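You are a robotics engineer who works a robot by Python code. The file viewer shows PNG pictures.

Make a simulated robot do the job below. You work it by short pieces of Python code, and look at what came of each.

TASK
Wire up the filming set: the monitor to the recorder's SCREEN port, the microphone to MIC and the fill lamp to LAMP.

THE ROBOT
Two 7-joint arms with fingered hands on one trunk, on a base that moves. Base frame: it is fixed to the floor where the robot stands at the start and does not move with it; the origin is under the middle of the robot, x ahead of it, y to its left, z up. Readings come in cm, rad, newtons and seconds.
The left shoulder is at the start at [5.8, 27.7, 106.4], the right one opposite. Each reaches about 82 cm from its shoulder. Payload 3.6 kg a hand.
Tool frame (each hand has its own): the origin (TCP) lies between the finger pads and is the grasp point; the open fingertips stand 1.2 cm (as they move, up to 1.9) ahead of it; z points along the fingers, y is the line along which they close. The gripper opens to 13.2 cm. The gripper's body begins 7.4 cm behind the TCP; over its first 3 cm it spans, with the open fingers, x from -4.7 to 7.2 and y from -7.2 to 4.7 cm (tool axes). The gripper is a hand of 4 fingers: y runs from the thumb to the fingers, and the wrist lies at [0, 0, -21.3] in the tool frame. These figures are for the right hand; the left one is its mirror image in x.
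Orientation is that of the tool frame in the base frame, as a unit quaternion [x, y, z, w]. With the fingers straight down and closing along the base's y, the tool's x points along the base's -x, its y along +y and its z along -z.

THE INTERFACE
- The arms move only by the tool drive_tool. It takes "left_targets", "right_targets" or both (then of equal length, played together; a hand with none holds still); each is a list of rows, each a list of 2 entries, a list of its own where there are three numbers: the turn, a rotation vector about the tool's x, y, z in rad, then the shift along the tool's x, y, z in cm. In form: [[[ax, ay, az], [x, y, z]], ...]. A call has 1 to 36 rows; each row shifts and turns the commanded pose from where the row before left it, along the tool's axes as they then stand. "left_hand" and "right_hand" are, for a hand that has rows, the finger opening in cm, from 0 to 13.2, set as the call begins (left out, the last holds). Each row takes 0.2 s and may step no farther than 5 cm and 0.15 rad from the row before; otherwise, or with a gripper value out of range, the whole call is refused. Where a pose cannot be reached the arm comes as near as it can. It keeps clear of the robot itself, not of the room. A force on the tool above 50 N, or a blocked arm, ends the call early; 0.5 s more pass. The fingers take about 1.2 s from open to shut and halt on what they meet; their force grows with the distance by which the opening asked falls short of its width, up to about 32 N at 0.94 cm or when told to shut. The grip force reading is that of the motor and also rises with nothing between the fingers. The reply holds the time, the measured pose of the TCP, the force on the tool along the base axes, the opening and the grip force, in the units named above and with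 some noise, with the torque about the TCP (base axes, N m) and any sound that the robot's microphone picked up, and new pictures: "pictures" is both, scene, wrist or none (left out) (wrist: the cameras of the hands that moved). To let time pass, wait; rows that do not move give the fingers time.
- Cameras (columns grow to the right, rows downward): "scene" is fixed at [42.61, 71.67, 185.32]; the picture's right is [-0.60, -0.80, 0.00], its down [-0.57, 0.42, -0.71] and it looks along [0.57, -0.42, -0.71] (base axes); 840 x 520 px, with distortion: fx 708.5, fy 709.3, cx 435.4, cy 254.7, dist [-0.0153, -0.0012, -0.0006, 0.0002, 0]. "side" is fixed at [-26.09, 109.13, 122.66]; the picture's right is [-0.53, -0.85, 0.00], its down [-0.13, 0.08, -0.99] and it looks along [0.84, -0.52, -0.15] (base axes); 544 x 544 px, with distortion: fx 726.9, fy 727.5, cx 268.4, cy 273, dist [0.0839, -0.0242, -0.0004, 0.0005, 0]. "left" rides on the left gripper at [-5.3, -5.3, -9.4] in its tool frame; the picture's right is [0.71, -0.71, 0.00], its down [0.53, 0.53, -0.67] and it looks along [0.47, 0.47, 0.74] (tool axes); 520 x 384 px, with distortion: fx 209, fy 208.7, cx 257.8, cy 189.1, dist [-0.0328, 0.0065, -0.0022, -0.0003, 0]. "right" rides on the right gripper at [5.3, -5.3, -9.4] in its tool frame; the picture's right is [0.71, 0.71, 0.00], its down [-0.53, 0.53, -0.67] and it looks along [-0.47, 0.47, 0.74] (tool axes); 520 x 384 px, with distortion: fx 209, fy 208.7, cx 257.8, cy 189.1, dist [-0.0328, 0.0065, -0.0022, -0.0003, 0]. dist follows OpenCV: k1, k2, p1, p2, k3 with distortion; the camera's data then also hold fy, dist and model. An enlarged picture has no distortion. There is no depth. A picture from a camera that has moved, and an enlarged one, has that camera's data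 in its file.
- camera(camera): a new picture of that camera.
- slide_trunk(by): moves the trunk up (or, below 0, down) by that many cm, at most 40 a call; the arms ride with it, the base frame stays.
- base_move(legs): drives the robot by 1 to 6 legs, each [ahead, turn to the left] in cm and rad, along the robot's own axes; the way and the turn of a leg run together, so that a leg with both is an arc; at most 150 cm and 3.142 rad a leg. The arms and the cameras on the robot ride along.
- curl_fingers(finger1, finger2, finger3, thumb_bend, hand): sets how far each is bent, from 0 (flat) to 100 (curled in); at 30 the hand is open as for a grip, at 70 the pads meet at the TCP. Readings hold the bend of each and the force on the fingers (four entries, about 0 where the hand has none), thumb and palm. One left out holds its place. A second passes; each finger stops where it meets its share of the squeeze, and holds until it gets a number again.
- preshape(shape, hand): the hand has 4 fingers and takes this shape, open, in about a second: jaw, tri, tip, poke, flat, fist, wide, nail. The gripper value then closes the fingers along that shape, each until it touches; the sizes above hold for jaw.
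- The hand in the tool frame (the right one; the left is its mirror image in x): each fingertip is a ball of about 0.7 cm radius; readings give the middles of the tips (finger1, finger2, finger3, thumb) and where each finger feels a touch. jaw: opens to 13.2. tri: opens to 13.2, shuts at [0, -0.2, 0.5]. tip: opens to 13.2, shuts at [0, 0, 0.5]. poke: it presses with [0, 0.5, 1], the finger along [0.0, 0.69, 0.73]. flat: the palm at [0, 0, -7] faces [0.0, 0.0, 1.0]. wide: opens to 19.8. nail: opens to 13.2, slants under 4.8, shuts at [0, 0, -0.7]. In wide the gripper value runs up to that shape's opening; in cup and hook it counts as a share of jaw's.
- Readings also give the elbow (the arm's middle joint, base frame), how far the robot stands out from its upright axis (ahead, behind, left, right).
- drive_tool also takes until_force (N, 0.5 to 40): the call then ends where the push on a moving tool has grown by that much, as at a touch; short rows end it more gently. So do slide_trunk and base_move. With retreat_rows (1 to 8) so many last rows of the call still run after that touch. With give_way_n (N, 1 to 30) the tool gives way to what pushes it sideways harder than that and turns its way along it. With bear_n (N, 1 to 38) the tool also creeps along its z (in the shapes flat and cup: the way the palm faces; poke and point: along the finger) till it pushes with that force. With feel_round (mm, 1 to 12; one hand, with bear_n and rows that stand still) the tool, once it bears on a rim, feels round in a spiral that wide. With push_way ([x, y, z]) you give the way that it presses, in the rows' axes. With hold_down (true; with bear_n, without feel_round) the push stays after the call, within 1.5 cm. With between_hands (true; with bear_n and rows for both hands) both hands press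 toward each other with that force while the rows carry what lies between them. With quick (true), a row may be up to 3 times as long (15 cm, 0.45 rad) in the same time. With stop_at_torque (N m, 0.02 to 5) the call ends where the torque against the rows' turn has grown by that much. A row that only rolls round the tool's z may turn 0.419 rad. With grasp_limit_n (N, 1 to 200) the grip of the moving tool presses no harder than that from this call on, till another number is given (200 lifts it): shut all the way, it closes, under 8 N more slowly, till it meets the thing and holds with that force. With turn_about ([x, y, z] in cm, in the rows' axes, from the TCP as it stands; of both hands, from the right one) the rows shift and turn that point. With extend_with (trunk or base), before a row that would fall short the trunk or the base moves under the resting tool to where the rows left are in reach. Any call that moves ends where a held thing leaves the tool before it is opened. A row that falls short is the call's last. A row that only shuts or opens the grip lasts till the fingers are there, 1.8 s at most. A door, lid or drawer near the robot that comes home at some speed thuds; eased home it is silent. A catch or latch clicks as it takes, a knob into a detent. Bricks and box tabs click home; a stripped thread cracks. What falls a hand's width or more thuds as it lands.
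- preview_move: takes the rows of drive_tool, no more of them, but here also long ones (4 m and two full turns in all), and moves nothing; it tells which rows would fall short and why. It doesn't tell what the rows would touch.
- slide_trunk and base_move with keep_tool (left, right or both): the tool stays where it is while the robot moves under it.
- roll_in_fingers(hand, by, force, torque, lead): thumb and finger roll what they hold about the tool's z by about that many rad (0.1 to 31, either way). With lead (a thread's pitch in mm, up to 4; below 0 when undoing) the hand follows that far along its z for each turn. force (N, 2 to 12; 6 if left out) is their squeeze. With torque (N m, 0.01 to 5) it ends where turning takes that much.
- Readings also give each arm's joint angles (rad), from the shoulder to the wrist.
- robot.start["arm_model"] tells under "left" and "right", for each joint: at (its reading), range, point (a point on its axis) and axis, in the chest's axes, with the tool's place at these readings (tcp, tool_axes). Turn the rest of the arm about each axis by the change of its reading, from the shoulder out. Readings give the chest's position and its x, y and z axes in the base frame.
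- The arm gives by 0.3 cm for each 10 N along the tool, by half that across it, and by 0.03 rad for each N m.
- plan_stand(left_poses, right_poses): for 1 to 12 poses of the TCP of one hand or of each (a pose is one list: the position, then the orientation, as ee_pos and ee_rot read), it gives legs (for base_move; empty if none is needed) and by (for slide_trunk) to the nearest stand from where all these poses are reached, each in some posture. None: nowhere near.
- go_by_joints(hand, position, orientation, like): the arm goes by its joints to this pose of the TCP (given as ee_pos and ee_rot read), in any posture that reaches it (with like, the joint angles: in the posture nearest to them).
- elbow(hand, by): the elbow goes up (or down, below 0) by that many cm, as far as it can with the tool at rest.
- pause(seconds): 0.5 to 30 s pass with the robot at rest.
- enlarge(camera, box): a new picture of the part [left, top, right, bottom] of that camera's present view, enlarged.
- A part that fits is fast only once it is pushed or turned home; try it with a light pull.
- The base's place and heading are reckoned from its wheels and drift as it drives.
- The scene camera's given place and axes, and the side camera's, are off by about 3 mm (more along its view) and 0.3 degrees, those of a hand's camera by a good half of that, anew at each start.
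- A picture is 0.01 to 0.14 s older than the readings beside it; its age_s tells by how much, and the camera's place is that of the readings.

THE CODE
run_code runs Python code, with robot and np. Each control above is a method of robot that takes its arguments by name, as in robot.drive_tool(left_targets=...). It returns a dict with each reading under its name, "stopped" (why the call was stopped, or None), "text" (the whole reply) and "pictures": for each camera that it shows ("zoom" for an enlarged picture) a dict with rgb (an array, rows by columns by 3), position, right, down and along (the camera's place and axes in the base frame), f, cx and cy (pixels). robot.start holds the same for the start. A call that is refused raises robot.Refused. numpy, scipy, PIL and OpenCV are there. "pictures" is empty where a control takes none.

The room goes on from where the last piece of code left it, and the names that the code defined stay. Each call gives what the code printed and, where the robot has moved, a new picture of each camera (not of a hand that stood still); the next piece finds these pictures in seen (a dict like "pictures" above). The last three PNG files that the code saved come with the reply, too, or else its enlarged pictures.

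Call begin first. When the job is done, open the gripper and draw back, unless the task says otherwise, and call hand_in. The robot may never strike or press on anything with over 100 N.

Request:
begin()

```text
The code runs in /workdir/runs/start0.
t: 0.0
left_ee_pos: [35.21, 23.05, 101.81]
left_ee_rot: [0.001, 1.0, -0.001, -0.001]
left_contact_force: [-0.1, 0.7, 0.5]
left_ft_torque: [0.0, -0.04, 0.01]
left_grip_width: 13.2
left_grasp_force: 0.0
left_shape: jaw
left_bend: [30.0, 30.0, 30.0, 30.0]
left_finger forces: [0.0, 0.1, 0.0, 0.1, 0.0, 0.0]
left_fingertips: [[-7.27, 0.01, 0.5], [0.08, 7.25, 0.46], [7.31, 0.04, 0.42], [0.01, -7.25, 0.53]]
left_joint angles: [1.503, 1.155, -0.728, 2.14, -1.15, 1.936, -0.15]
left_elbow: [28.32, 48.93, 111.48]
right_ee_pos: [53.25, -15.9, 100.93]
right_ee_rot: [-0.002, 1.0, 0.0, -0.001]
right_contact_force: [0.0, 0.2, 0.6]
right_ft_torque: [0.01, 0.01, -0.05]
right_grip_width: 13.19
right_grasp_force: 0.1
right_shape: jaw
right_bend: [30.0, 30.0, 30.0, 30.0]
right_finger forces: [0.0, 0.0, 0.1, 0.0, 0.1, 0.0]
right_fingertips: [[7.2, 0.01, 0.46], [-0.04, 7.18, 0.5], [-7.18, 0.01, 0.48], [-0.04, -7.31, 0.47]]
right_joint angles: [1.66, 0.714, -0.937, 1.312, -1.536, 1.951, 2.541]
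right_elbow: [35.56, -36.48, 111.66]
trunk travel left (down, up): [-32.5, 35.1]
robot x, y, heading: [-0.14, -0.02, 0.003]
stands out: [61.1, 26.1, 55.9, 43.8]
chest position: [1.63, -0.0, 104.85]
chest axes: [[0.9969, 0.0, -0.0789], [0.0, 1.0, 0.0], [0.0789, 0.0, 0.9969]]
at 0 s; pictures: scene, right, left, side
```

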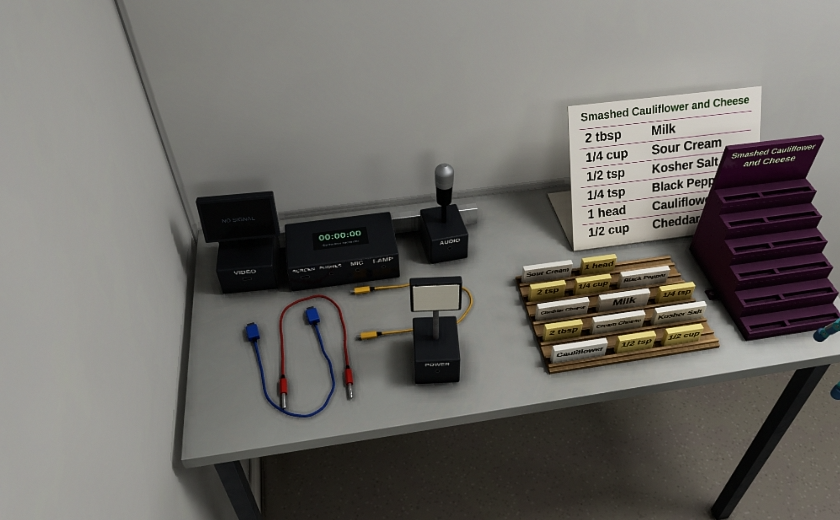

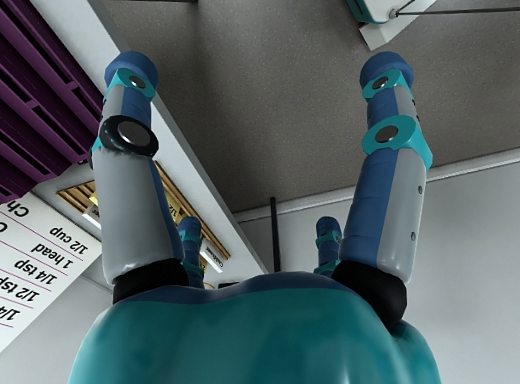

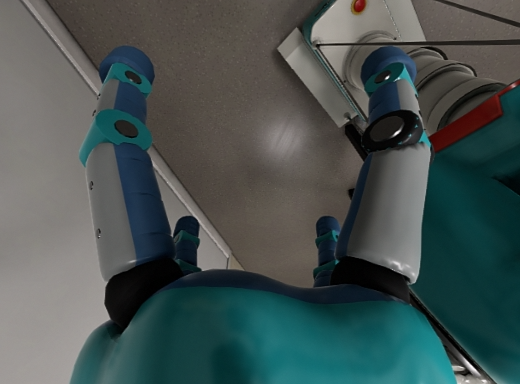

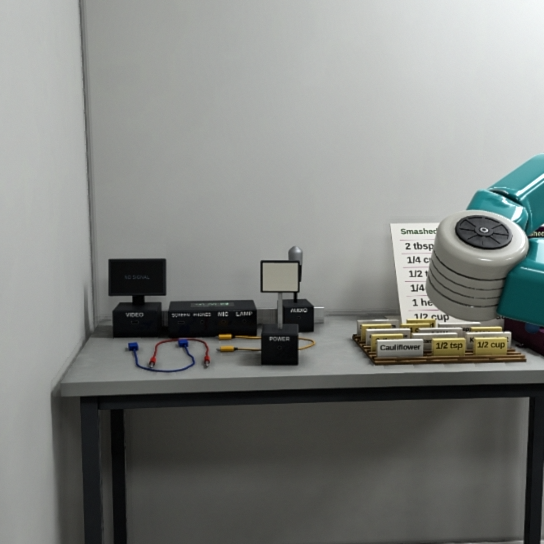

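```python
from PIL import Image
import json
print(robot.start.keys())
print(robot.start['arm_model'])
def save(p,name):
    Image.fromarray(np.asarray(p['rgb']).astype(np.uint8)).save(name)
r=robot.enlarge(camera='scene',box=[180,150,500,430]); z1=r['pictures']['zoom']; save(z1,'z1.png'); print({k:v for k,v in z1.items() if k!='rgb'}, z1['rgb'].shape)
r=robot.enlarge(camera='side',box=[100,240,330,400]); z2=r['pictures']['zoom']; save(z2,'z2.png')
print({k:v for k,v in robot.start['pictures']['scene'].items() if k!='rgb'})
```

```text
dict_keys(['stopped', 'text', 't', 'left_ee_pos', 'left_ee_rot', 'left_contact_force', 'left_ft_torque', 'left_grip_width', 'left_grasp_force', 'left_shape', 'left_bend', 'left_finger forces', 'left_fingertips', 'left_joint angles', 'left_elbow', 'right_ee_pos', 'right_ee_rot', 'right_contact_force', 'right_ft_torque', 'right_grip_width', 'right_grasp_force', 'right_shape', 'right_bend', 'right_finger forces', 'right_fingertips', 'right_joint angles', 'right_elbow', 'trunk travel left (down, up)', 'robot x, y, heading', 'stands out', 'chest position', 'chest axes', 'pictures', 'arm_model'])
{'left': {'at': [1.5029, 1.15593, -0.7278, 2.1396, -1.15035, 1.93487, -0.1508], 'range': [[-1.15192, 2.96706], [-0.40143, 2.56563], [-2.56563, 2.56563], [0.03491, 2.51327], [-2.86234, 2.86234], [-2.00713, 2.00713], [-3.00197, 3.00197]], 'point': [[1.88, 21.46, 0.14], [3.88, 27.7, 1.94], [10.0, 34.58, 3.63], [25.89, 48.8, 9.2], [29.4, 41.1, 13.89], [31.6, 23.01, 21.06], [32.03, 23.01, 15.58]], 'axis': [[0.0003, -0.9553, -0.2955], [0.0669, -0.2949, 0.9532], [-0.6538, -0.7346, -0.1814], [0.5182, -0.2601, -0.8147], [-0.1123, 0.9237, -0.3663], [0.9855, 0.1507, 0.0778], [-0.0788, 0.0003, 0.9969]], 'slides': [False, False, False, False, False, False, False], 'tcp':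 [33.28, 23.01, -0.16], 'tool_axes': [[-0.9969, -0.0004, -0.0788], [-0.0004, 1.0, -0.0003], [0.0788, -0.0003, -0.9969]]}, 'right': {'at': [1.66033, 0.71454, -0.93759, 1.31266, -1.53641, 1.95093, 2.54102], 'range': [[-1.15192, 2.96706], [-0.40143, 2.56563], [-2.56563, 2.56563], [0.03491, 2.51327], [-2.86234, 2.86234], [-2.00713, 2.00713], [-3.00197, 3.00197]], 'point': [[1.88, -21.46, 0.14], [3.88, -27.62, 2.24], [12.41, -30.99, 4.09], [33.11, -36.28, 9.51], [40.03, -30.89, 13.58], [49.7, -15.89, 21.63], [50.13, -15.89, 16.15]], 'axis': [[-0.0003, -0.9553, 0.2955], [0.0903, -0.2943, -0.9514], [0.9115, -0.3606, 0.1981], [-0.3104, -0.2866, 0.9064], [0.4938, 0.7662, 0.4113], [-0.8225, 0.5651, -0.0651], [0.0789, 0.0, -0.9969]], 'slides': [False, False, False, False, False, False, False], 'tcp': [51.38, -15.89, 0.41], 'tool_axes': [[-0.9969, -0.0001, -0.0789], [-0.0001, 1.0, 0.0], [0.0789, 0.0, -0.9969]]}}
{'position': array([ 42.61,  71.67, 185.32]), 'right': array([-0.5967, -0.8025,  0.    ]), 'down': array([-0.5673,  0.4218, -0.7073]), 'along': array([ 0.5676, -0.422 , -0.7069]), 'f': 1311.5, 'cx': 597.2, 'cy': 193.9, 'age_s': 0.102} (519, 840, 3)
{'position': array([ 42.61,  71.67, 185.32]), 'right': array([-0.5967, -0.8025,  0.    ]), 'down': array([-0.5673,  0.4218, -0.7073]), 'along': array([ 0.5676, -0.422 , -0.7069]), 'f': 708.5, 'cx': 435.4, 'cy': 254.7, 'fy': 709.3, 'dist': array([-0.0153, -0.0012, -0.0006,  0.0002,  0.    ]), 'model': 'radial', 'age_s': 0.102}
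at 0 s; pictures: z1.png, z2.png
```

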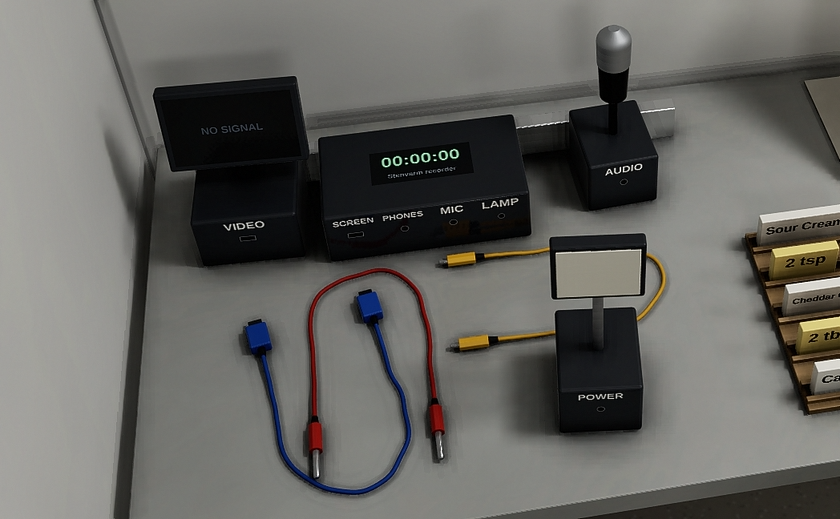

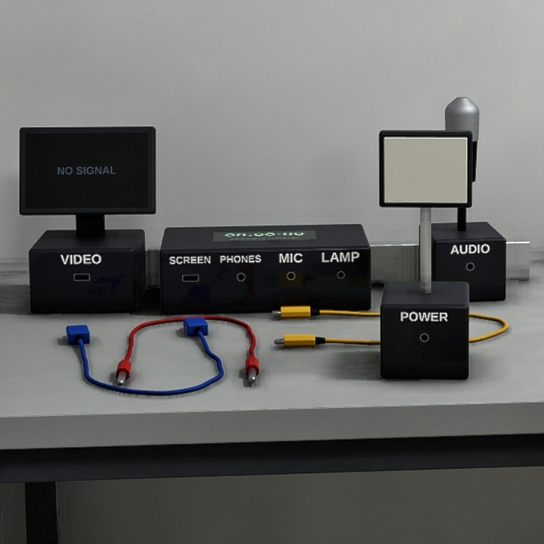

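```python
Z={}
def zoom(cam,box,name):
    r=robot.enlarge(camera=cam,box=box); z=r['pictures']['zoom']; save(z,name+'.png'); Z[name]=z; print(name,z['rgb'].shape,z['f'],z['cx'],z['cy']); return z
zoom('scene',[230,245,410,356],'a1')
zoom('scene',[230,325,410,436],'a2')
zoom('side',[110,295,230,385],'a3')
```

```text
a1 (519, 840, 3) 3299.5 958.1 46.1
a2 (519, 840, 3) 3294.8 958.0 -326.2
a3 (544, 544, 3) 3310.5 718.6 -32.3
at 0 s; pictures: a1.png, a2.png, a3.png
```

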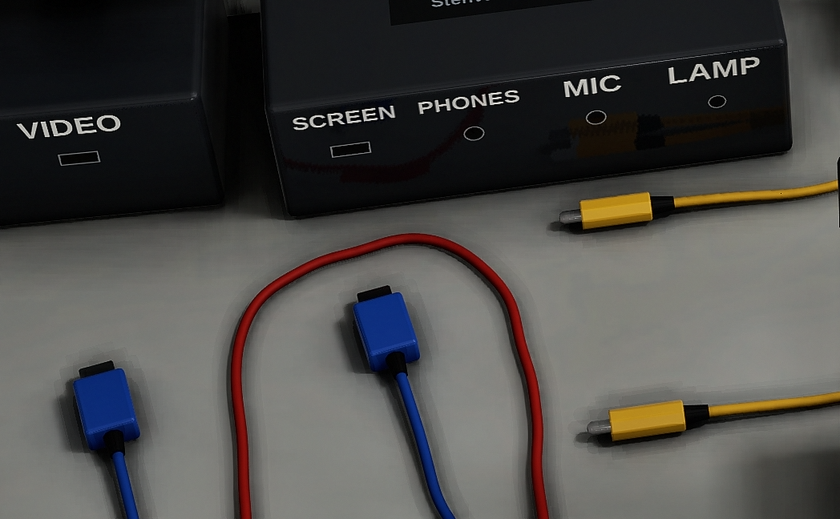

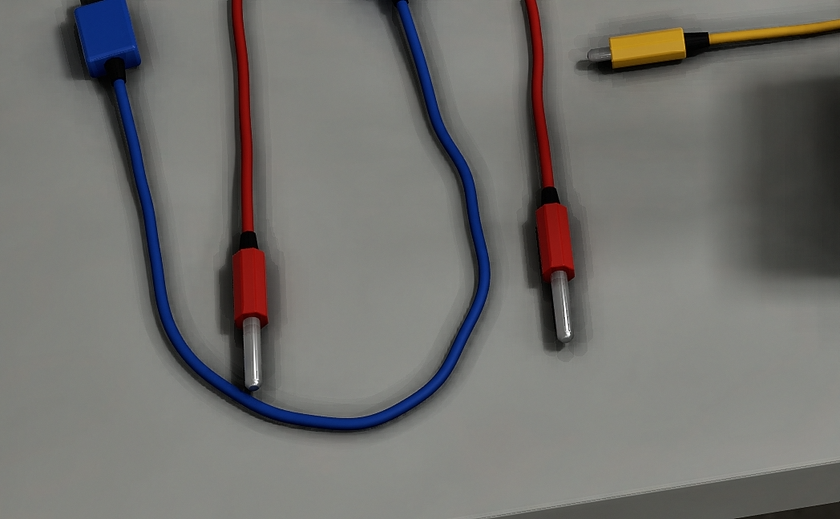

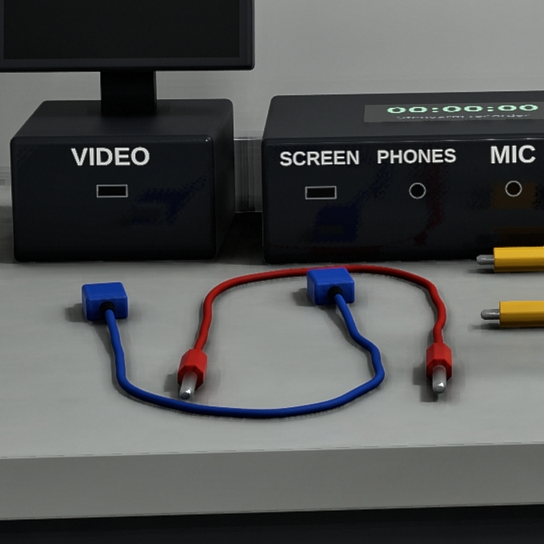

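```python
zoom('scene',[340,220,500,320],'b1')
zoom('scene',[340,300,500,400],'b2')
zoom('side',[205,290,325,380],'b3')
```

```text
b1 (519, 840, 3) 3680.9 499.9 180.0
b2 (519, 840, 3) 3674.7 500.0 -234.6
b3 (544, 544, 3) 3297.1 287.3 -8.7
at 0 s; pictures: b1.png, b2.png, b3.png
```

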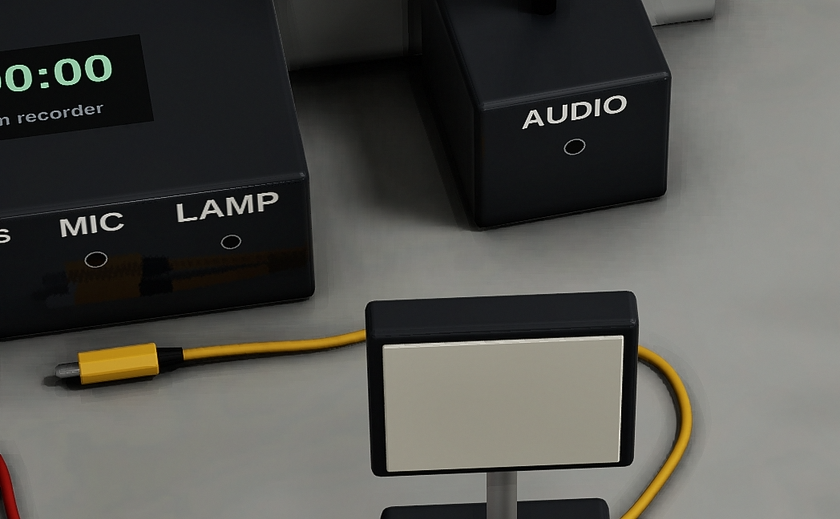

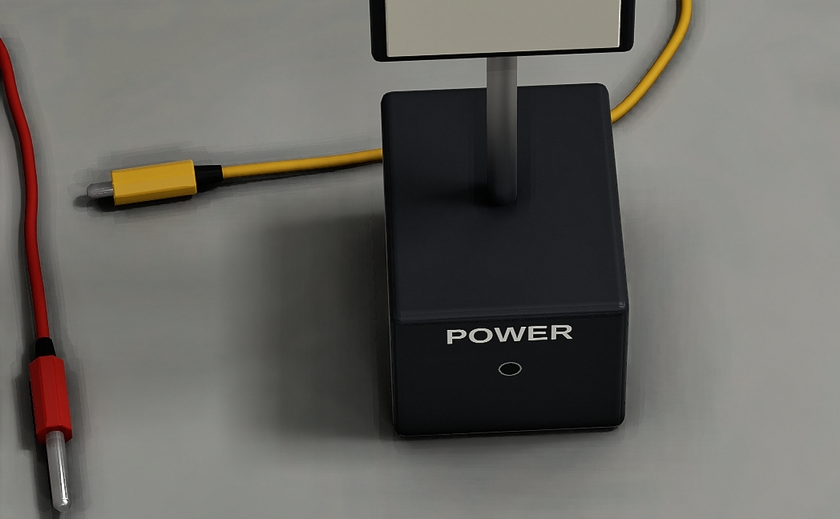

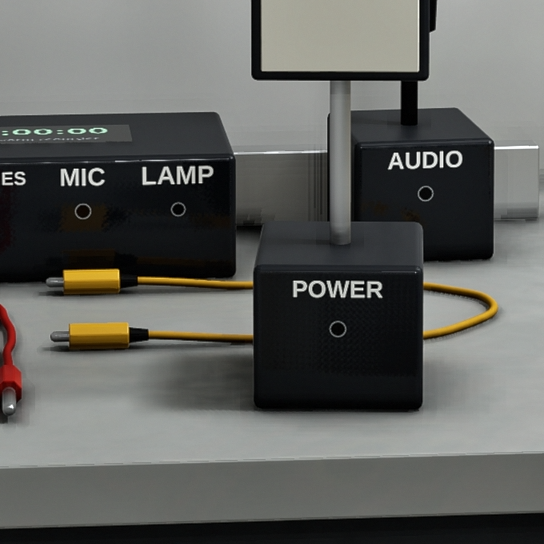

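```python
import cv2
np.set_printoptions(precision=2,suppress=True,linewidth=160)
def ray(p,u,v):
    f=p['f']; fy=p.get('fy',f)
    if 'dist' in p:
        K=np.array([[f,0,p['cx']],[0,fy,p['cy']],[0,0,1]],float)
        x,y=cv2.undistortPoints(np.array([[[u,v]]],float),K,np.array(p['dist'],float))[0,0]
    else:
        x=(u-p['cx'])/f; y=(v-p['cy'])/fy
    d=np.array(p['along'])+x*np.array(p['right'])+y*np.array(p['down'])
    return np.array(p['position'],float), d/np.linalg.norm(d)
def proj(p,X):
    d=np.array(X,float)-np.array(p['position'])
    x=d@p['right']/(d@p['along']); y=d@p['down']/(d@p['along'])
    if 'dist' in p:
        k1,k2,p1,p2,k3=p['dist']; r2=x*x+y*y; s=1+k1*r2+k2*r2*r2+k3*r2**3
        x,y=x*s+2*p1*x*y+p2*(r2+2*x*x), y*s+p1*(r2+2*y*y)+2*p2*x*y
    return np.array([p['cx']+p['f']*x,p['cy']+p.get('fy',p['f'])*y])
def tri(*obs):
    A=np.zeros((3,3));b=np.zeros(3);R=[]
    for p,u,v in obs:
        if isinstance(p,str): p=Z[p]
        o,d=ray(p,u,v); M=np.eye(3)-np.outer(d,d); A+=M;b+=M@o;R.append((o,M))
    X=np.linalg.solve(A,b)
    return X,[round(float(np.linalg.norm(M@(X-o))),2) for o,M in R]
def onz(p,u,v,z):
    if isinstance(p,str): p=Z[p]
    o,d=ray(p,u,v); return o+d*(z-o[2])/d[2]
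P={}
for n,o in dict(video=[('a1',79.5,158),('a3',112,191)],screen=[('a1',350.5,149.5),('a3',320.5,192.5)],phones=[('a1',474,133.5),('a3',417,190.5)],mic=[('a1',596,117.5),('a3',513,188.5)],
  mic2=[('b1',95.5,259.5),('b3',83,211.5)],lamp=[('b1',230.5,241.5),('b3',178,209.5)],audio=[('b1',574.5,146.5),('b3',425.5,193.5)],power=[('b2',509.5,368.5),('b3',337.5,329)],
  y1tip=[('b1',56,371),('b3',47,282)],y2tip=[('b2',87,191),('b3',51,336)],r1tip=[('a2',253,388),('a3',186,394)],r2tip=[('a2',566,340),('a3',440,388)],
  recBL=[('a1',288,218),('a3',266,261)],recBR=[('b1',314,296),('b3',235,276)],lampBL=[('b2',396,435),('b3',255,408)],lampBR=[('b2',624,427),('b3',423,409)],
  micBL=[('b1',479,228),('b3',362,258)],micBR=[('b1',666,196),('b3',493,258)],monBR=[('a1',223,205),('a3',217,259)]).items():
    X,e=tri(*o);P[n]=X;print(n,X,e)
```

```text
video [140.3   44.38  84.11] [0.48, 0.48]
screen [133.96  34.99  84.09] [0.5, 0.5]
phones [131.68  30.34  84.07] [0.5, 0.5]
mic [129.41  25.67  84.05] [0.52, 0.52]
mic2 [129.43  25.66  84.03] [0.54, 0.54]
lamp [127.18  20.98  84.  ] [0.54, 0.54]
audio [123.45   7.18  83.97] [0.59, 0.59]
power [100.66  27.59  83.94] [0.43, 0.43]
y1tip [128.19  28.55  80.71] [0.52, 0.52]
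y2tip [117.84  33.74  80.7 ] [0.46, 0.46]
r1tip [112.02  52.03  80.73] [0.36, 0.36]
r2tip [106.93  41.62  80.65] [0.4, 0.4]
recBL [135.34  37.73  80.37] [0.57, 0.57]
recBR [125.98  18.08  80.14] [0.55, 0.55]
lampBL [103.02  30.68  80.02] [0.42, 0.42]
lampBR [98.57 24.18 80.05] [0.47, 0.47]
micBL [124.79  10.71  80.45] [0.73, 0.73]
micBR [122.1    3.48  80.07] [0.6, 0.6]
monBR [137.8   39.54  80.22] [0.59, 0.59]
at 0 s; pictures: none, as the robot has not moved
```

```python
S=robot.start['pictures']['scene']; SD=robot.start['pictures']['side']
for n,(u,v) in dict(FL=(183,461),FR=(838,358),BL=(198,238),BR=(560,185),F2=(500,411)).items(): print(n,onz(S,u,v,80))
for n,(u,v) in dict(wallfloor1=(262,470),wallfloor2=(262,515),leg=(718,517)).items(): print(n,onz(S,u,v,0))
print('FL',tri((S,183,461),(SD,62,383)))
for n,o in dict(monTL=[('z1',154,89),('z2',20,128)],monTR=[('z1',297,77),('z2',156,126)],monBL=[('z1',171,171),('z2',20,214)],monBR=[('z1',308,157),('z2',156,213)],
  lampTL=[('z1',551,243),('z2',380,132)],lampTR=[('z1',646,240),('z2',472,132)],lampBL=[('z1',552,298),('z2',380,207)],lampBR=[('z1',645,295),('z2',472,207)],mictop=[('z1',614,28),('z2',462,97)],
  rTL=[('z1',326,217),('z2',161,249)],rTR=[('z1',529,190),('z2',370,246)],lbTL=[('z1',557,391),('z2',381,307)],lbTR=[('z1',643,387),('z2',469,307)]).items():
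    Z['z1']=z1;Z['z2']=z2
    X,e=tri(*o);P[n]=X;print(n,X,e)
for sh in ['tip','nail','tri','poke','flat','fist','jaw']:
    r=robot.preshape(shape=sh,hand='right'); print(sh,r['right_bend'],r['right_fingertips'],r['right_grip_width'])
    z=robot.camera(camera='right')['pictures']['right']; Z['sh_'+sh]=z
im=np.vstack([np.hstack([Z['sh_'+s]['rgb'] for s in row]) for row in [['tip','nail','tri'],['poke','flat','fist']]])
Image.fromarray(im).save('sh.png')
```

```text
FL [113.55  70.31  80.  ]
FR [ 61.26 -34.69  80.  ]
BL [161.82  46.87  80.  ]
BR [128.27 -28.24  80.  ]
F2 [89.96 22.59 80.  ]
wallfloor1 [151.38  52.26   0.  ]
wallfloor2 [139.38  58.37   0.  ]
leg [ 65.06 -40.45   0.  ]
FL (array([113.43,  70.04,  79.97]), [0.3, 0.3])
monTL [150.8   46.72  98.75] [0.44, 0.44]
monTR [143.69  34.18  98.86] [0.51, 0.51]
monBL [148.26  48.04  89.93] [0.54, 0.54]
monBR [141.72  35.4   89.8 ] [0.63, 0.63]
lampTL [106.96  28.32 101.89] [0.4, 0.4]
lampTR [102.29  21.45 101.9 ] [0.46, 0.46]
lampBL [106.66  28.57  95.02] [0.45, 0.45]
lampBR [101.91  21.64  95.07] [0.45, 0.45]
mictop [127.91   5.35 101.68] [0.6, 0.6]
rTL [135.35  37.44  87.17] [0.35, 0.35]
rTR [126.16  17.97  86.93] [0.51, 0.51]
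lbTL [103.11  30.71  86.65] [0.5, 0.5]
lbTR [98.72 24.1  86.68] [0.45, 0.45]
tip [7.0, 30.0, 7.0, 23.0] [[9.48, 0.06, -0.79], [-0.04, 7.18, 0.5], [-9.52, 0.03, -0.83], [-0.04, -7.31, 0.47]] 13.2
nail [6.0, 30.0, 6.0, 30.0] [[9.48, 0.06, -0.79], [-0.04, 7.18, 0.5], [-9.52, 0.03, -0.83], [-0.04, -7.31, 0.47]] 13.19
tri [31.0, 30.0, 31.0, 27.0] [[6.86, 0.02, 0.82], [-0.04, 7.18, 0.5], [-6.94, 0.01, 0.79], [-0.04, -7.31, 0.47]] 13.18
poke [77.0, 76.0, 77.0, 93.0] [[1.81, 0.03, -2.52], [-0.03, 1.78, -2.55], [-1.8, 0.02, -2.5], [-0.01, 0.21, 0.55]] 0.02
flat [59.0, 56.0, 59.0, 75.0] [[1.86, -0.03, 1.13], [0.02, 2.43, 1.22], [-1.9, 0.08, 1.23], [-0.06, 1.97, -0.43]] 12.6
fist [75.0, 71.0, 75.0, 81.0] [[0.3, 0.01, -0.24], [0.05, 0.65, 0.2], [-0.27, 0.0, -0.37], [0.01, 0.69, -1.24]] 0.03
jaw [36.0, 36.0, 37.0, 30.0] [[6.17, -0.03, 0.8], [-0.08, 6.2, 0.92], [-6.13, 0.01, 0.86], [0.04, -6.89, 0.71]] 13.03
at 7 s; pictures: scene, side, sh.png
```

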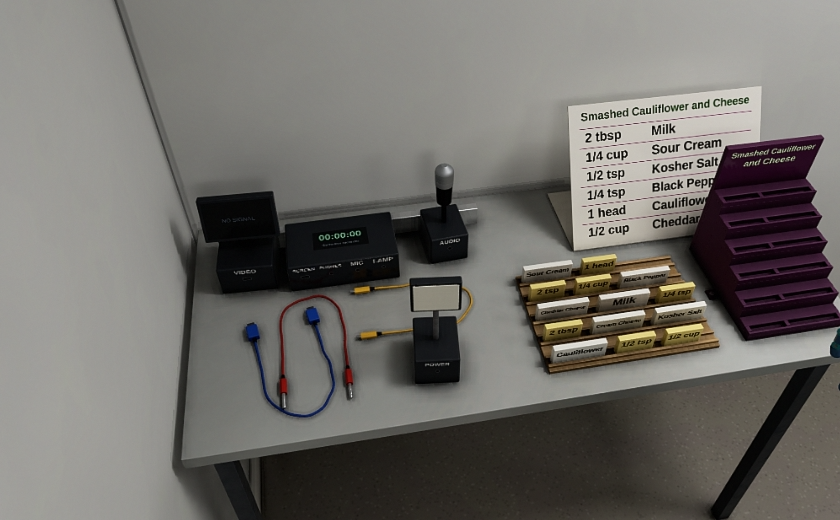

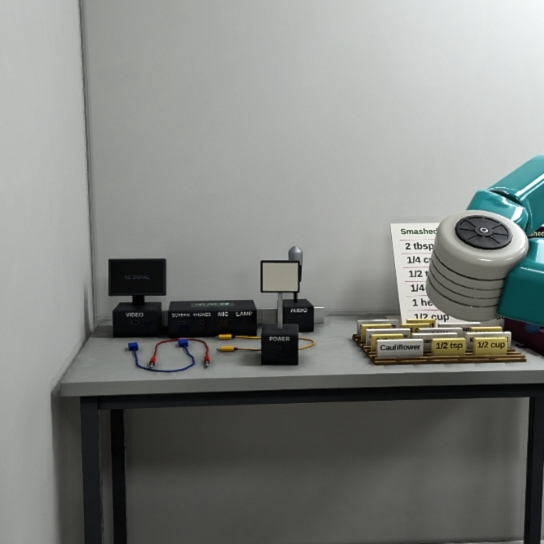

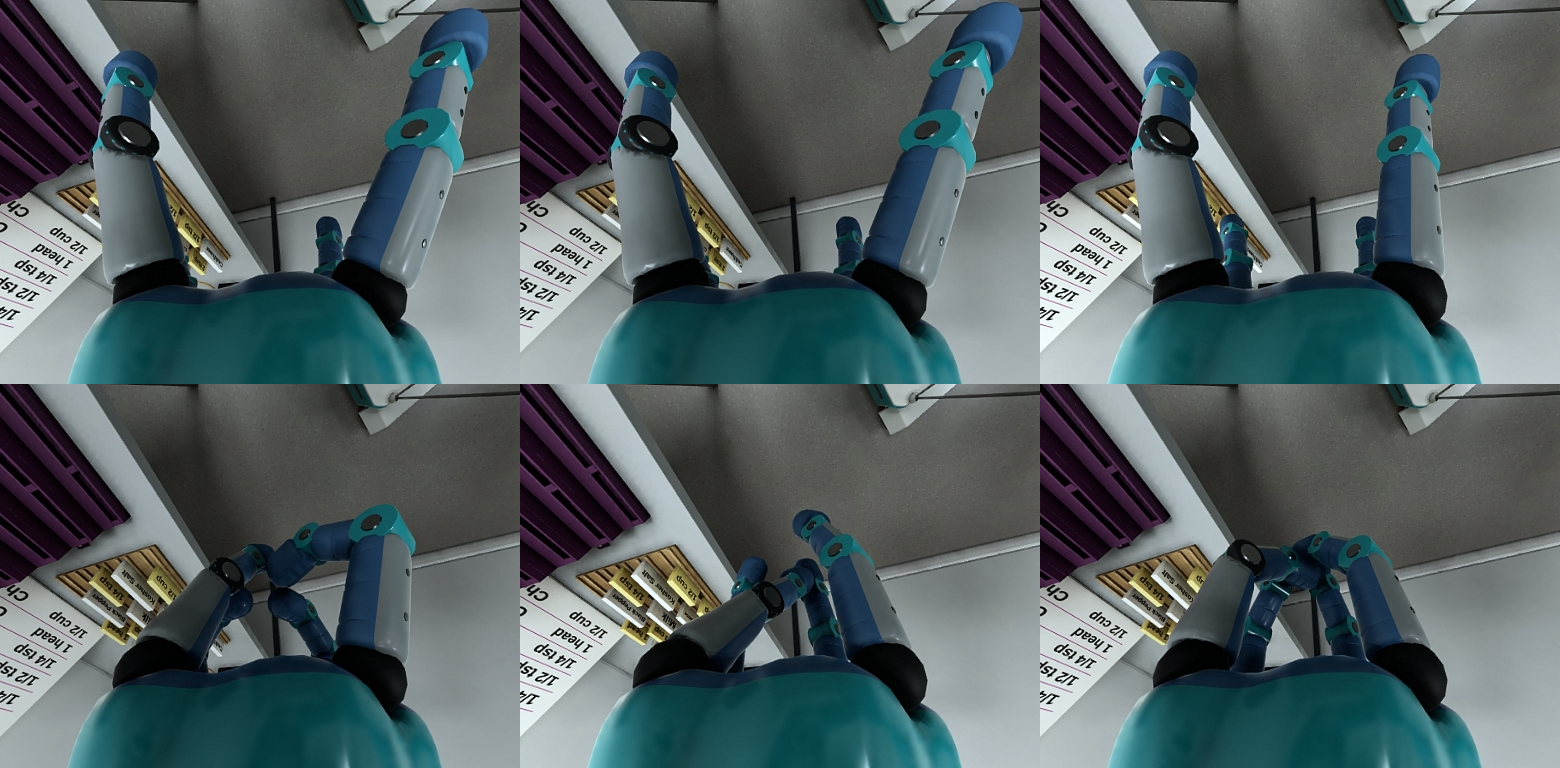

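```python
from scipy.spatial.transform import Rotation as Rot
ims=[]
def pr(r,h='right'): print(r[h+'_shape'],r[h+'_bend'],r[h+'_fingertips'],r[h+'_grip_width'],r[h+'_finger forces'],r['stopped'])
r=robot.preshape(shape='tip',hand='right'); r=robot.pause(seconds=1); pr(r)
for b in [0,15,30,45,60,70,80,90,100]:
    r=robot.curl_fingers(finger1=b,finger3=b,hand='right'); r=robot.pause(seconds=0.6); print(b,end=' ');pr(r)
ims.append(robot.camera(camera='right')['pictures']['right']['rgb'])
for b in [40,50,55,60,65,70]:
    r=robot.curl_fingers(finger2=b,thumb_bend=b,hand='right'); r=robot.pause(seconds=0.6); print(b,end=' ');pr(r)
    if b in(60,70): ims.append(robot.camera(camera='right')['pictures']['right']['rgb'])
print(r['text'])
Image.fromarray(np.hstack(ims)).save('sh.png')
```

```text
tip [4.0, 30.0, 5.0, 30.0] [[9.71, -0.05, -1.04], [0.03, 7.29, 0.47], [-9.59, 0.0, -0.91], [-0.03, -7.22, 0.48]] 13.14 [0.1, 0.1, 0.1, 0.0, 0.0, 0.1] None
0 fingers [0.0, 30.0, 0.0, 30.0] [[9.88, 0.05, -1.15], [0.03, 7.29, 0.47], [-9.82, -0.08, -1.2], [-0.03, -7.22, 0.48]] 10.82 [0.0, 0.1, 0.1, 0.0, 0.1, 0.0] None
15 fingers [15.0, 30.0, 15.0, 30.0] [[8.77, -0.05, -0.28], [0.03, 7.29, 0.47], [-8.83, -0.06, -0.31], [-0.03, -7.22, 0.48]] 9.89 [0.0, 0.0, 0.0, 0.1, 0.0, 0.1] None
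30 fingers [30.0, 30.0, 30.0, 24.0] [[7.32, 0.06, 0.63], [0.03, 7.29, 0.47], [-7.24, -0.03, 0.55], [-0.03, -7.22, 0.48]] 8.79 [0.0, 0.0, 0.1, 0.1, 0.1, 0.0] None
45 fingers [45.0, 30.0, 45.0, 31.0] [[4.83, 0.0, 0.48], [0.03, 7.29, 0.47], [-4.81, 0.02, 0.54], [-0.03, -7.22, 0.48]] 7.23 [0.1, 0.0, 0.0, 0.0, 0.1, 0.1] None
60 fingers [60.0, 30.0, 60.0, 32.0] [[2.42, -0.07, 0.51], [0.03, 7.29, 0.47], [-2.33, -0.03, 0.49], [0.01, -7.3, 0.51]] 6.11 [0.0, 0.0, 0.0, 0.1, 0.0, 0.0] None
70 fingers [70.0, 30.0, 69.0, 32.0] [[0.61, -0.06, 0.53], [0.03, 7.29, 0.47], [-0.78, -0.02, 0.6], [0.01, -7.3, 0.51]] 5.8 [0.0, 0.1, 0.0, 0.0, 0.0, 0.0] None
80 fingers [73.0, 30.0, 73.0, 32.0] [[0.42, 0.02, -0.02], [0.03, 7.29, 0.47], [-0.53, -0.03, 0.12], [0.01, -7.3, 0.51]] 5.8 [0.1, 0.0, 0.0, 0.0, 0.1, 0.0] None
90 fingers [74.0, 30.0, 73.0, 32.0] [[0.33, -0.04, -0.08], [0.03, 7.29, 0.47], [-0.47, -0.03, 0.0], [0.01, -7.3, 0.51]] 5.8 [0.0, 0.1, 0.0, 0.1, 0.0, 0.0] None
100 fingers [74.0, 30.0, 73.0, 32.0] [[0.33, -0.04, -0.08], [0.03, 7.29, 0.47], [-0.47, -0.03, 0.0], [0.01, -7.3, 0.51]] 5.79 [0.0, 0.0, 0.1, 0.0, 0.1, 0.0] None
40 fingers [74.0, 40.0, 73.0, 42.0] [[0.33, -0.04, -0.08], [0.04, 5.61, 0.44], [-0.47, -0.03, 0.0], [-0.03, -5.62, 0.53]] 4.17 [0.0, 0.0, 0.1, 0.0, 0.1, 0.0] None
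50 fingers [74.0, 50.0, 73.0, 50.0] [[0.33, -0.04, -0.08], [-0.01, 3.94, 0.59], [-0.47, -0.03, 0.0], [0.05, -4.06, 0.46]] 2.54 [0.0, 0.0, 0.1, 0.1, 0.1, 0.1] None
55 fingers [74.0, 55.0, 73.0, 55.0] [[0.33, -0.04, -0.08], [-0.04, 3.12, 0.5], [-0.47, -0.03, 0.0], [0.01, -3.12, 0.55]] 1.69 [0.0, 0.1, 0.0, 0.1, 0.0, 0.1] None
60 fingers [74.0, 60.0, 73.0, 60.0] [[0.33, -0.04, -0.08], [-0.04, 2.31, 0.58], [-0.47, -0.03, 0.0], [0.0, -2.23, 0.43]] 0.97 [0.0, 0.2, 0.0, 0.0, 0.0, 0.0] None
65 fingers [74.0, 65.0, 73.0, 65.0] [[0.33, -0.04, -0.08], [0.0, 1.44, 0.56], [-0.47, -0.03, 0.0], [0.08, -1.47, 0.5]] 0.14 [0.1, 0.1, 0.0, 0.1, 0.1, 0.0] None
70 fingers [74.0, 67.0, 73.0, 70.0] [[0.33, -0.04, -0.08], [-0.02, 0.99, 0.72], [-0.47, -0.03, 0.0], [0.03, -1.02, 0.71]] 0.0 [0.0, 0.0, 0.0, 0.0, 0.0, 0.0] None
t: 33.0
left_ee_pos: [35.17, 23.03, 101.78]
left_ee_rot: [0.001, 1.0, -0.001, -0.001]
left_contact_force: [0.1, -0.3, 0.3]
left_mean force: [-0.29, -0.02, -0.11]
left_ft_torque: [-0.01, -0.03, 0.0]
left_grip_width: 13.2
left_grasp_force: 0.1
left_shape: jaw
left_bend: [30.0, 30.0, 30.0, 30.0]
left_finger forces: [0.0, 0.0, 0.0, 0.0, 0.1, 0.1]
left_fingertips: [[-7.27, 0.01, 0.5], [0.08, 7.25, 0.46], [7.31, 0.04, 0.42], [0.01, -7.25, 0.53]]
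left_joint angles: [1.503, 1.155, -0.728, 2.142, -1.15, 1.934, -0.15]
left_elbow: [28.32, 48.93, 111.48]
right_ee_pos: [53.12, -16.0, 101.05]
right_ee_rot: [-0.002, 1.0, 0.0, -0.001]
right_contact_force: [0.0, -0.6, -0.1]
right_mean force: [-0.27, 0.02, -0.15]
right_ft_torque: [0.02, -0.03, 0.0]
right_grip_width: 0.0
right_grasp_force: 0.2
right_shape: fingers
right_bend: [74.0, 67.0, 73.0, 70.0]
right_finger forces: [0.0, 0.0, 0.0, 0.0, 0.0, 0.0]
right_fingertips: [[0.33, -0.04, -0.08], [-0.02, 0.99, 0.72], [-0.47, -0.03, 0.0], [0.03, -1.02, 0.71]]
right_joint angles: [1.663, 0.714, -0.937, 1.312, -1.534, 1.953, 2.543]
right_elbow: [35.57, -36.3, 111.84]
trunk travel left (down, up): [-32.5, 35.1]
robot x, y, heading: [-0.14, -0.02, 0.003]
stands out: [58.1, 26.0, 55.9, 43.8]
chest position: [1.63, -0.0, 104.85]
chest axes: [[0.9969, 0.0, -0.0789], [0.0, 1.0, 0.0], [0.0789, 0.0, 0.9969]]
at 33 s; pictures: scene, right, side, sh.png
```

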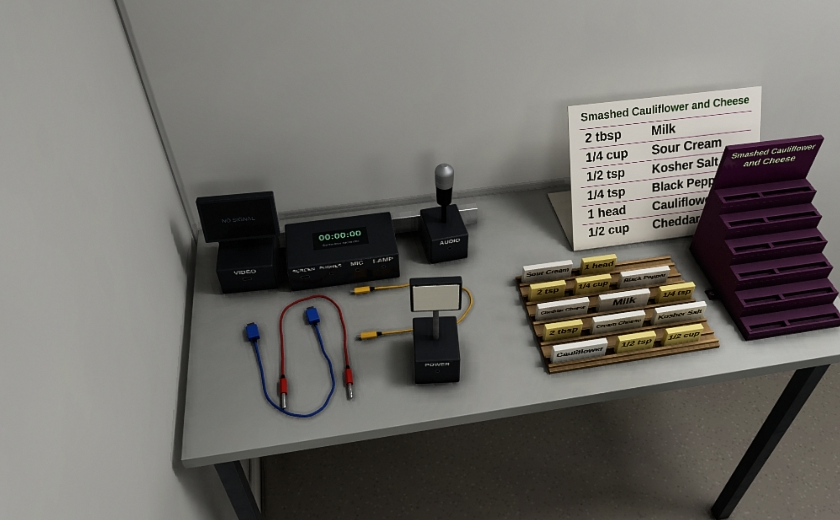

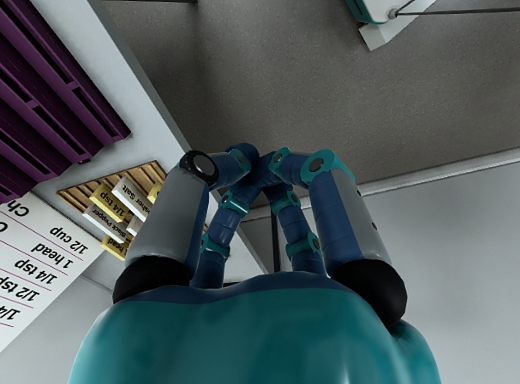

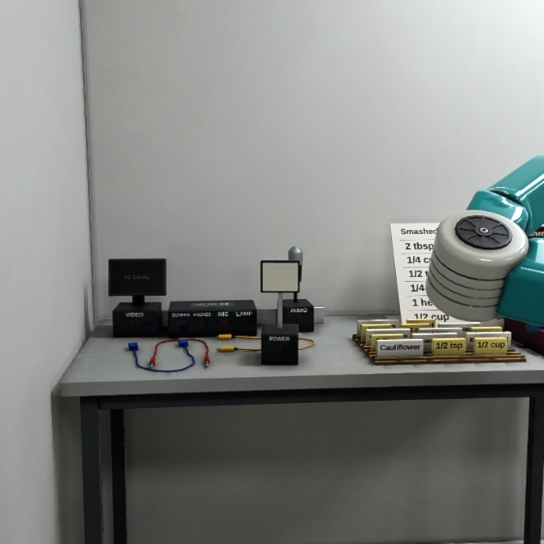

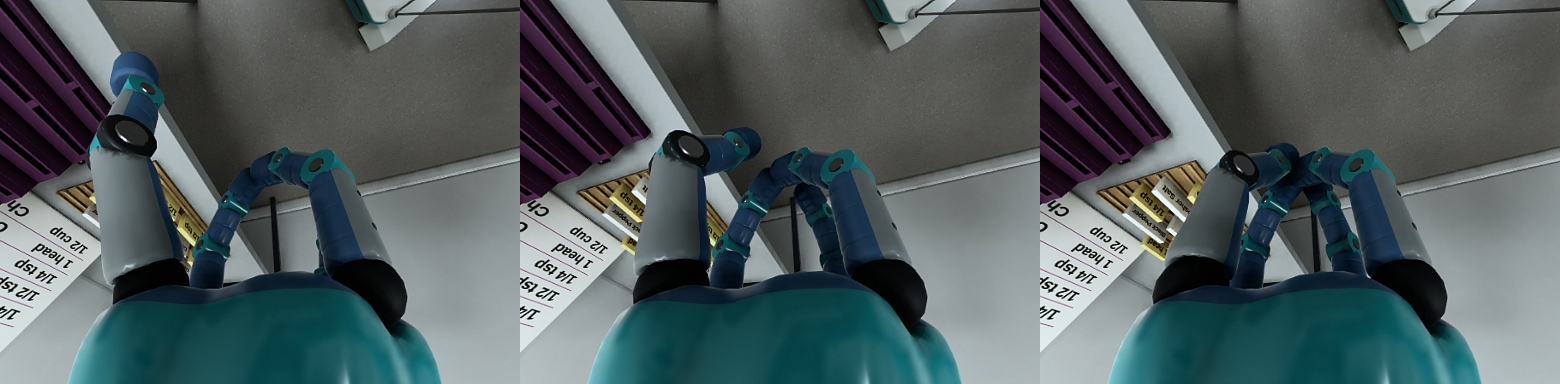

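```python
ims=[]
r=robot.curl_fingers(finger1=30,finger3=30,finger2=30,thumb_bend=30,hand='right'); r=robot.pause(seconds=1); pr(r)
for b in [70,80,90,100]:
    r=robot.curl_fingers(finger1=b,hand='right'); r=robot.pause(seconds=0.8); print(b,end=' ');pr(r)
ims.append(robot.camera(camera='right')['pictures']['right']['rgb'])
for b in [70,80,90,100]:
    r=robot.curl_fingers(finger3=b,hand='right'); r=robot.pause(seconds=0.8); print(b,end=' ');pr(r)
ims.append(robot.camera(camera='right')['pictures']['right']['rgb'])
for b in [60,65,70]:
    r=robot.curl_fingers(finger2=b,thumb_bend=b,hand='right'); r=robot.pause(seconds=0.6); print(b,end=' ');pr(r)
    if b in(65,): ims.append(robot.camera(camera='right')['pictures']['right']['rgb'])
Image.fromarray(np.hstack(ims)).save('sh.png')
```

```text
fingers [30.0, 30.0, 30.0, 30.0] [[7.26, -0.02, 0.52], [0.04, 7.3, 0.46], [-7.19, -0.01, 0.61], [-0.07, -7.2, 0.53]] 8.77 [0.1, 0.1, 0.0, 0.1, 0.0, 0.0] None
70 fingers [70.0, 30.0, 30.0, 32.0] [[0.69, 0.02, 0.49], [0.04, 7.3, 0.46], [-7.19, -0.01, 0.61], [-0.07, -7.2, 0.53]] 5.76 [0.0, 0.0, 0.0, 0.0, 0.0, 0.1] None
80 fingers [80.0, 30.0, 30.0, 31.0] [[-0.71, 0.0, -0.65], [0.04, 7.3, 0.46], [-7.19, -0.01, 0.61], [-0.01, -7.38, 0.5]] 6.03 [0.0, 0.0, 0.0, 0.1, 0.0, 0.0] None
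90 fingers [90.0, 30.0, 30.0, 31.0] [[-1.52, -0.02, -2.24], [0.04, 7.3, 0.46], [-7.19, -0.01, 0.61], [-0.06, -7.42, 0.47]] 6.53 [0.1, 0.0, 0.1, 0.1, 0.1, 0.0] None
100 fingers [100.0, 30.0, 30.0, 31.0] [[-1.68, -0.06, -3.93], [0.04, 7.3, 0.46], [-7.19, -0.01, 0.61], [-0.06, -7.42, 0.47]] 7.23 [0.0, 0.0, 0.0, 0.0, 0.0, 0.0] None
70 fingers [100.0, 30.0, 70.0, 31.0] [[-1.68, -0.06, -3.93], [0.04, 7.3, 0.46], [-0.67, 0.01, 0.59], [-0.06, -7.42, 0.47]] 7.24 [0.0, 0.1, 0.0, 0.1, 0.0, 0.0] None
80 fingers [100.0, 30.0, 80.0, 31.0] [[-1.68, -0.06, -3.93], [0.04, 7.3, 0.46], [0.73, -0.04, -0.68], [-0.06, -7.42, 0.47]] 7.24 [0.0, 0.1, 0.0, 0.1, 0.1, 0.1] None
90 fingers [100.0, 30.0, 87.0, 31.0] [[-1.67, -0.01, -4.11], [0.04, 7.3, 0.46], [1.15, 0.02, -1.79], [-0.06, -7.42, 0.47]] 7.31 [0.0, 0.0, 0.1, 0.1, 0.1, 0.0] None
100 fingers [100.0, 30.0, 89.0, 31.0] [[-1.65, 0.0, -4.2], [0.04, 7.3, 0.46], [1.03, 0.03, -2.36], [-0.06, -7.42, 0.47]] 7.4 [0.0, 0.1, 0.1, 0.0, 0.0, 0.0] None
60 fingers [100.0, 60.0, 89.0, 61.0] [[-1.65, 0.0, -4.2], [0.11, 2.43, 0.57], [1.03, 0.03, -2.36], [0.07, -2.05, 0.38]] 3.72 [0.0, 0.0, 0.0, 0.0, 0.0, 0.1] None
65 fingers [100.0, 65.0, 89.0, 66.0] [[-1.65, 0.0, -4.2], [-0.02, 1.52, 0.59], [1.03, 0.03, -2.36], [-0.02, -1.37, 0.48]] 3.7 [0.0, 0.0, 0.1, 0.1, 0.1, 0.1] None
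70 fingers [100.0, 70.0, 89.0, 71.0] [[-1.65, 0.0, -4.2], [-0.01, 0.65, 0.45], [1.03, 0.03, -2.36], [0.01, -0.67, 0.54]] 3.52 [0.0, 0.1, 0.0, 0.0, 0.1, 0.1] None
at 54 s; pictures: scene, right, side, sh.png
```

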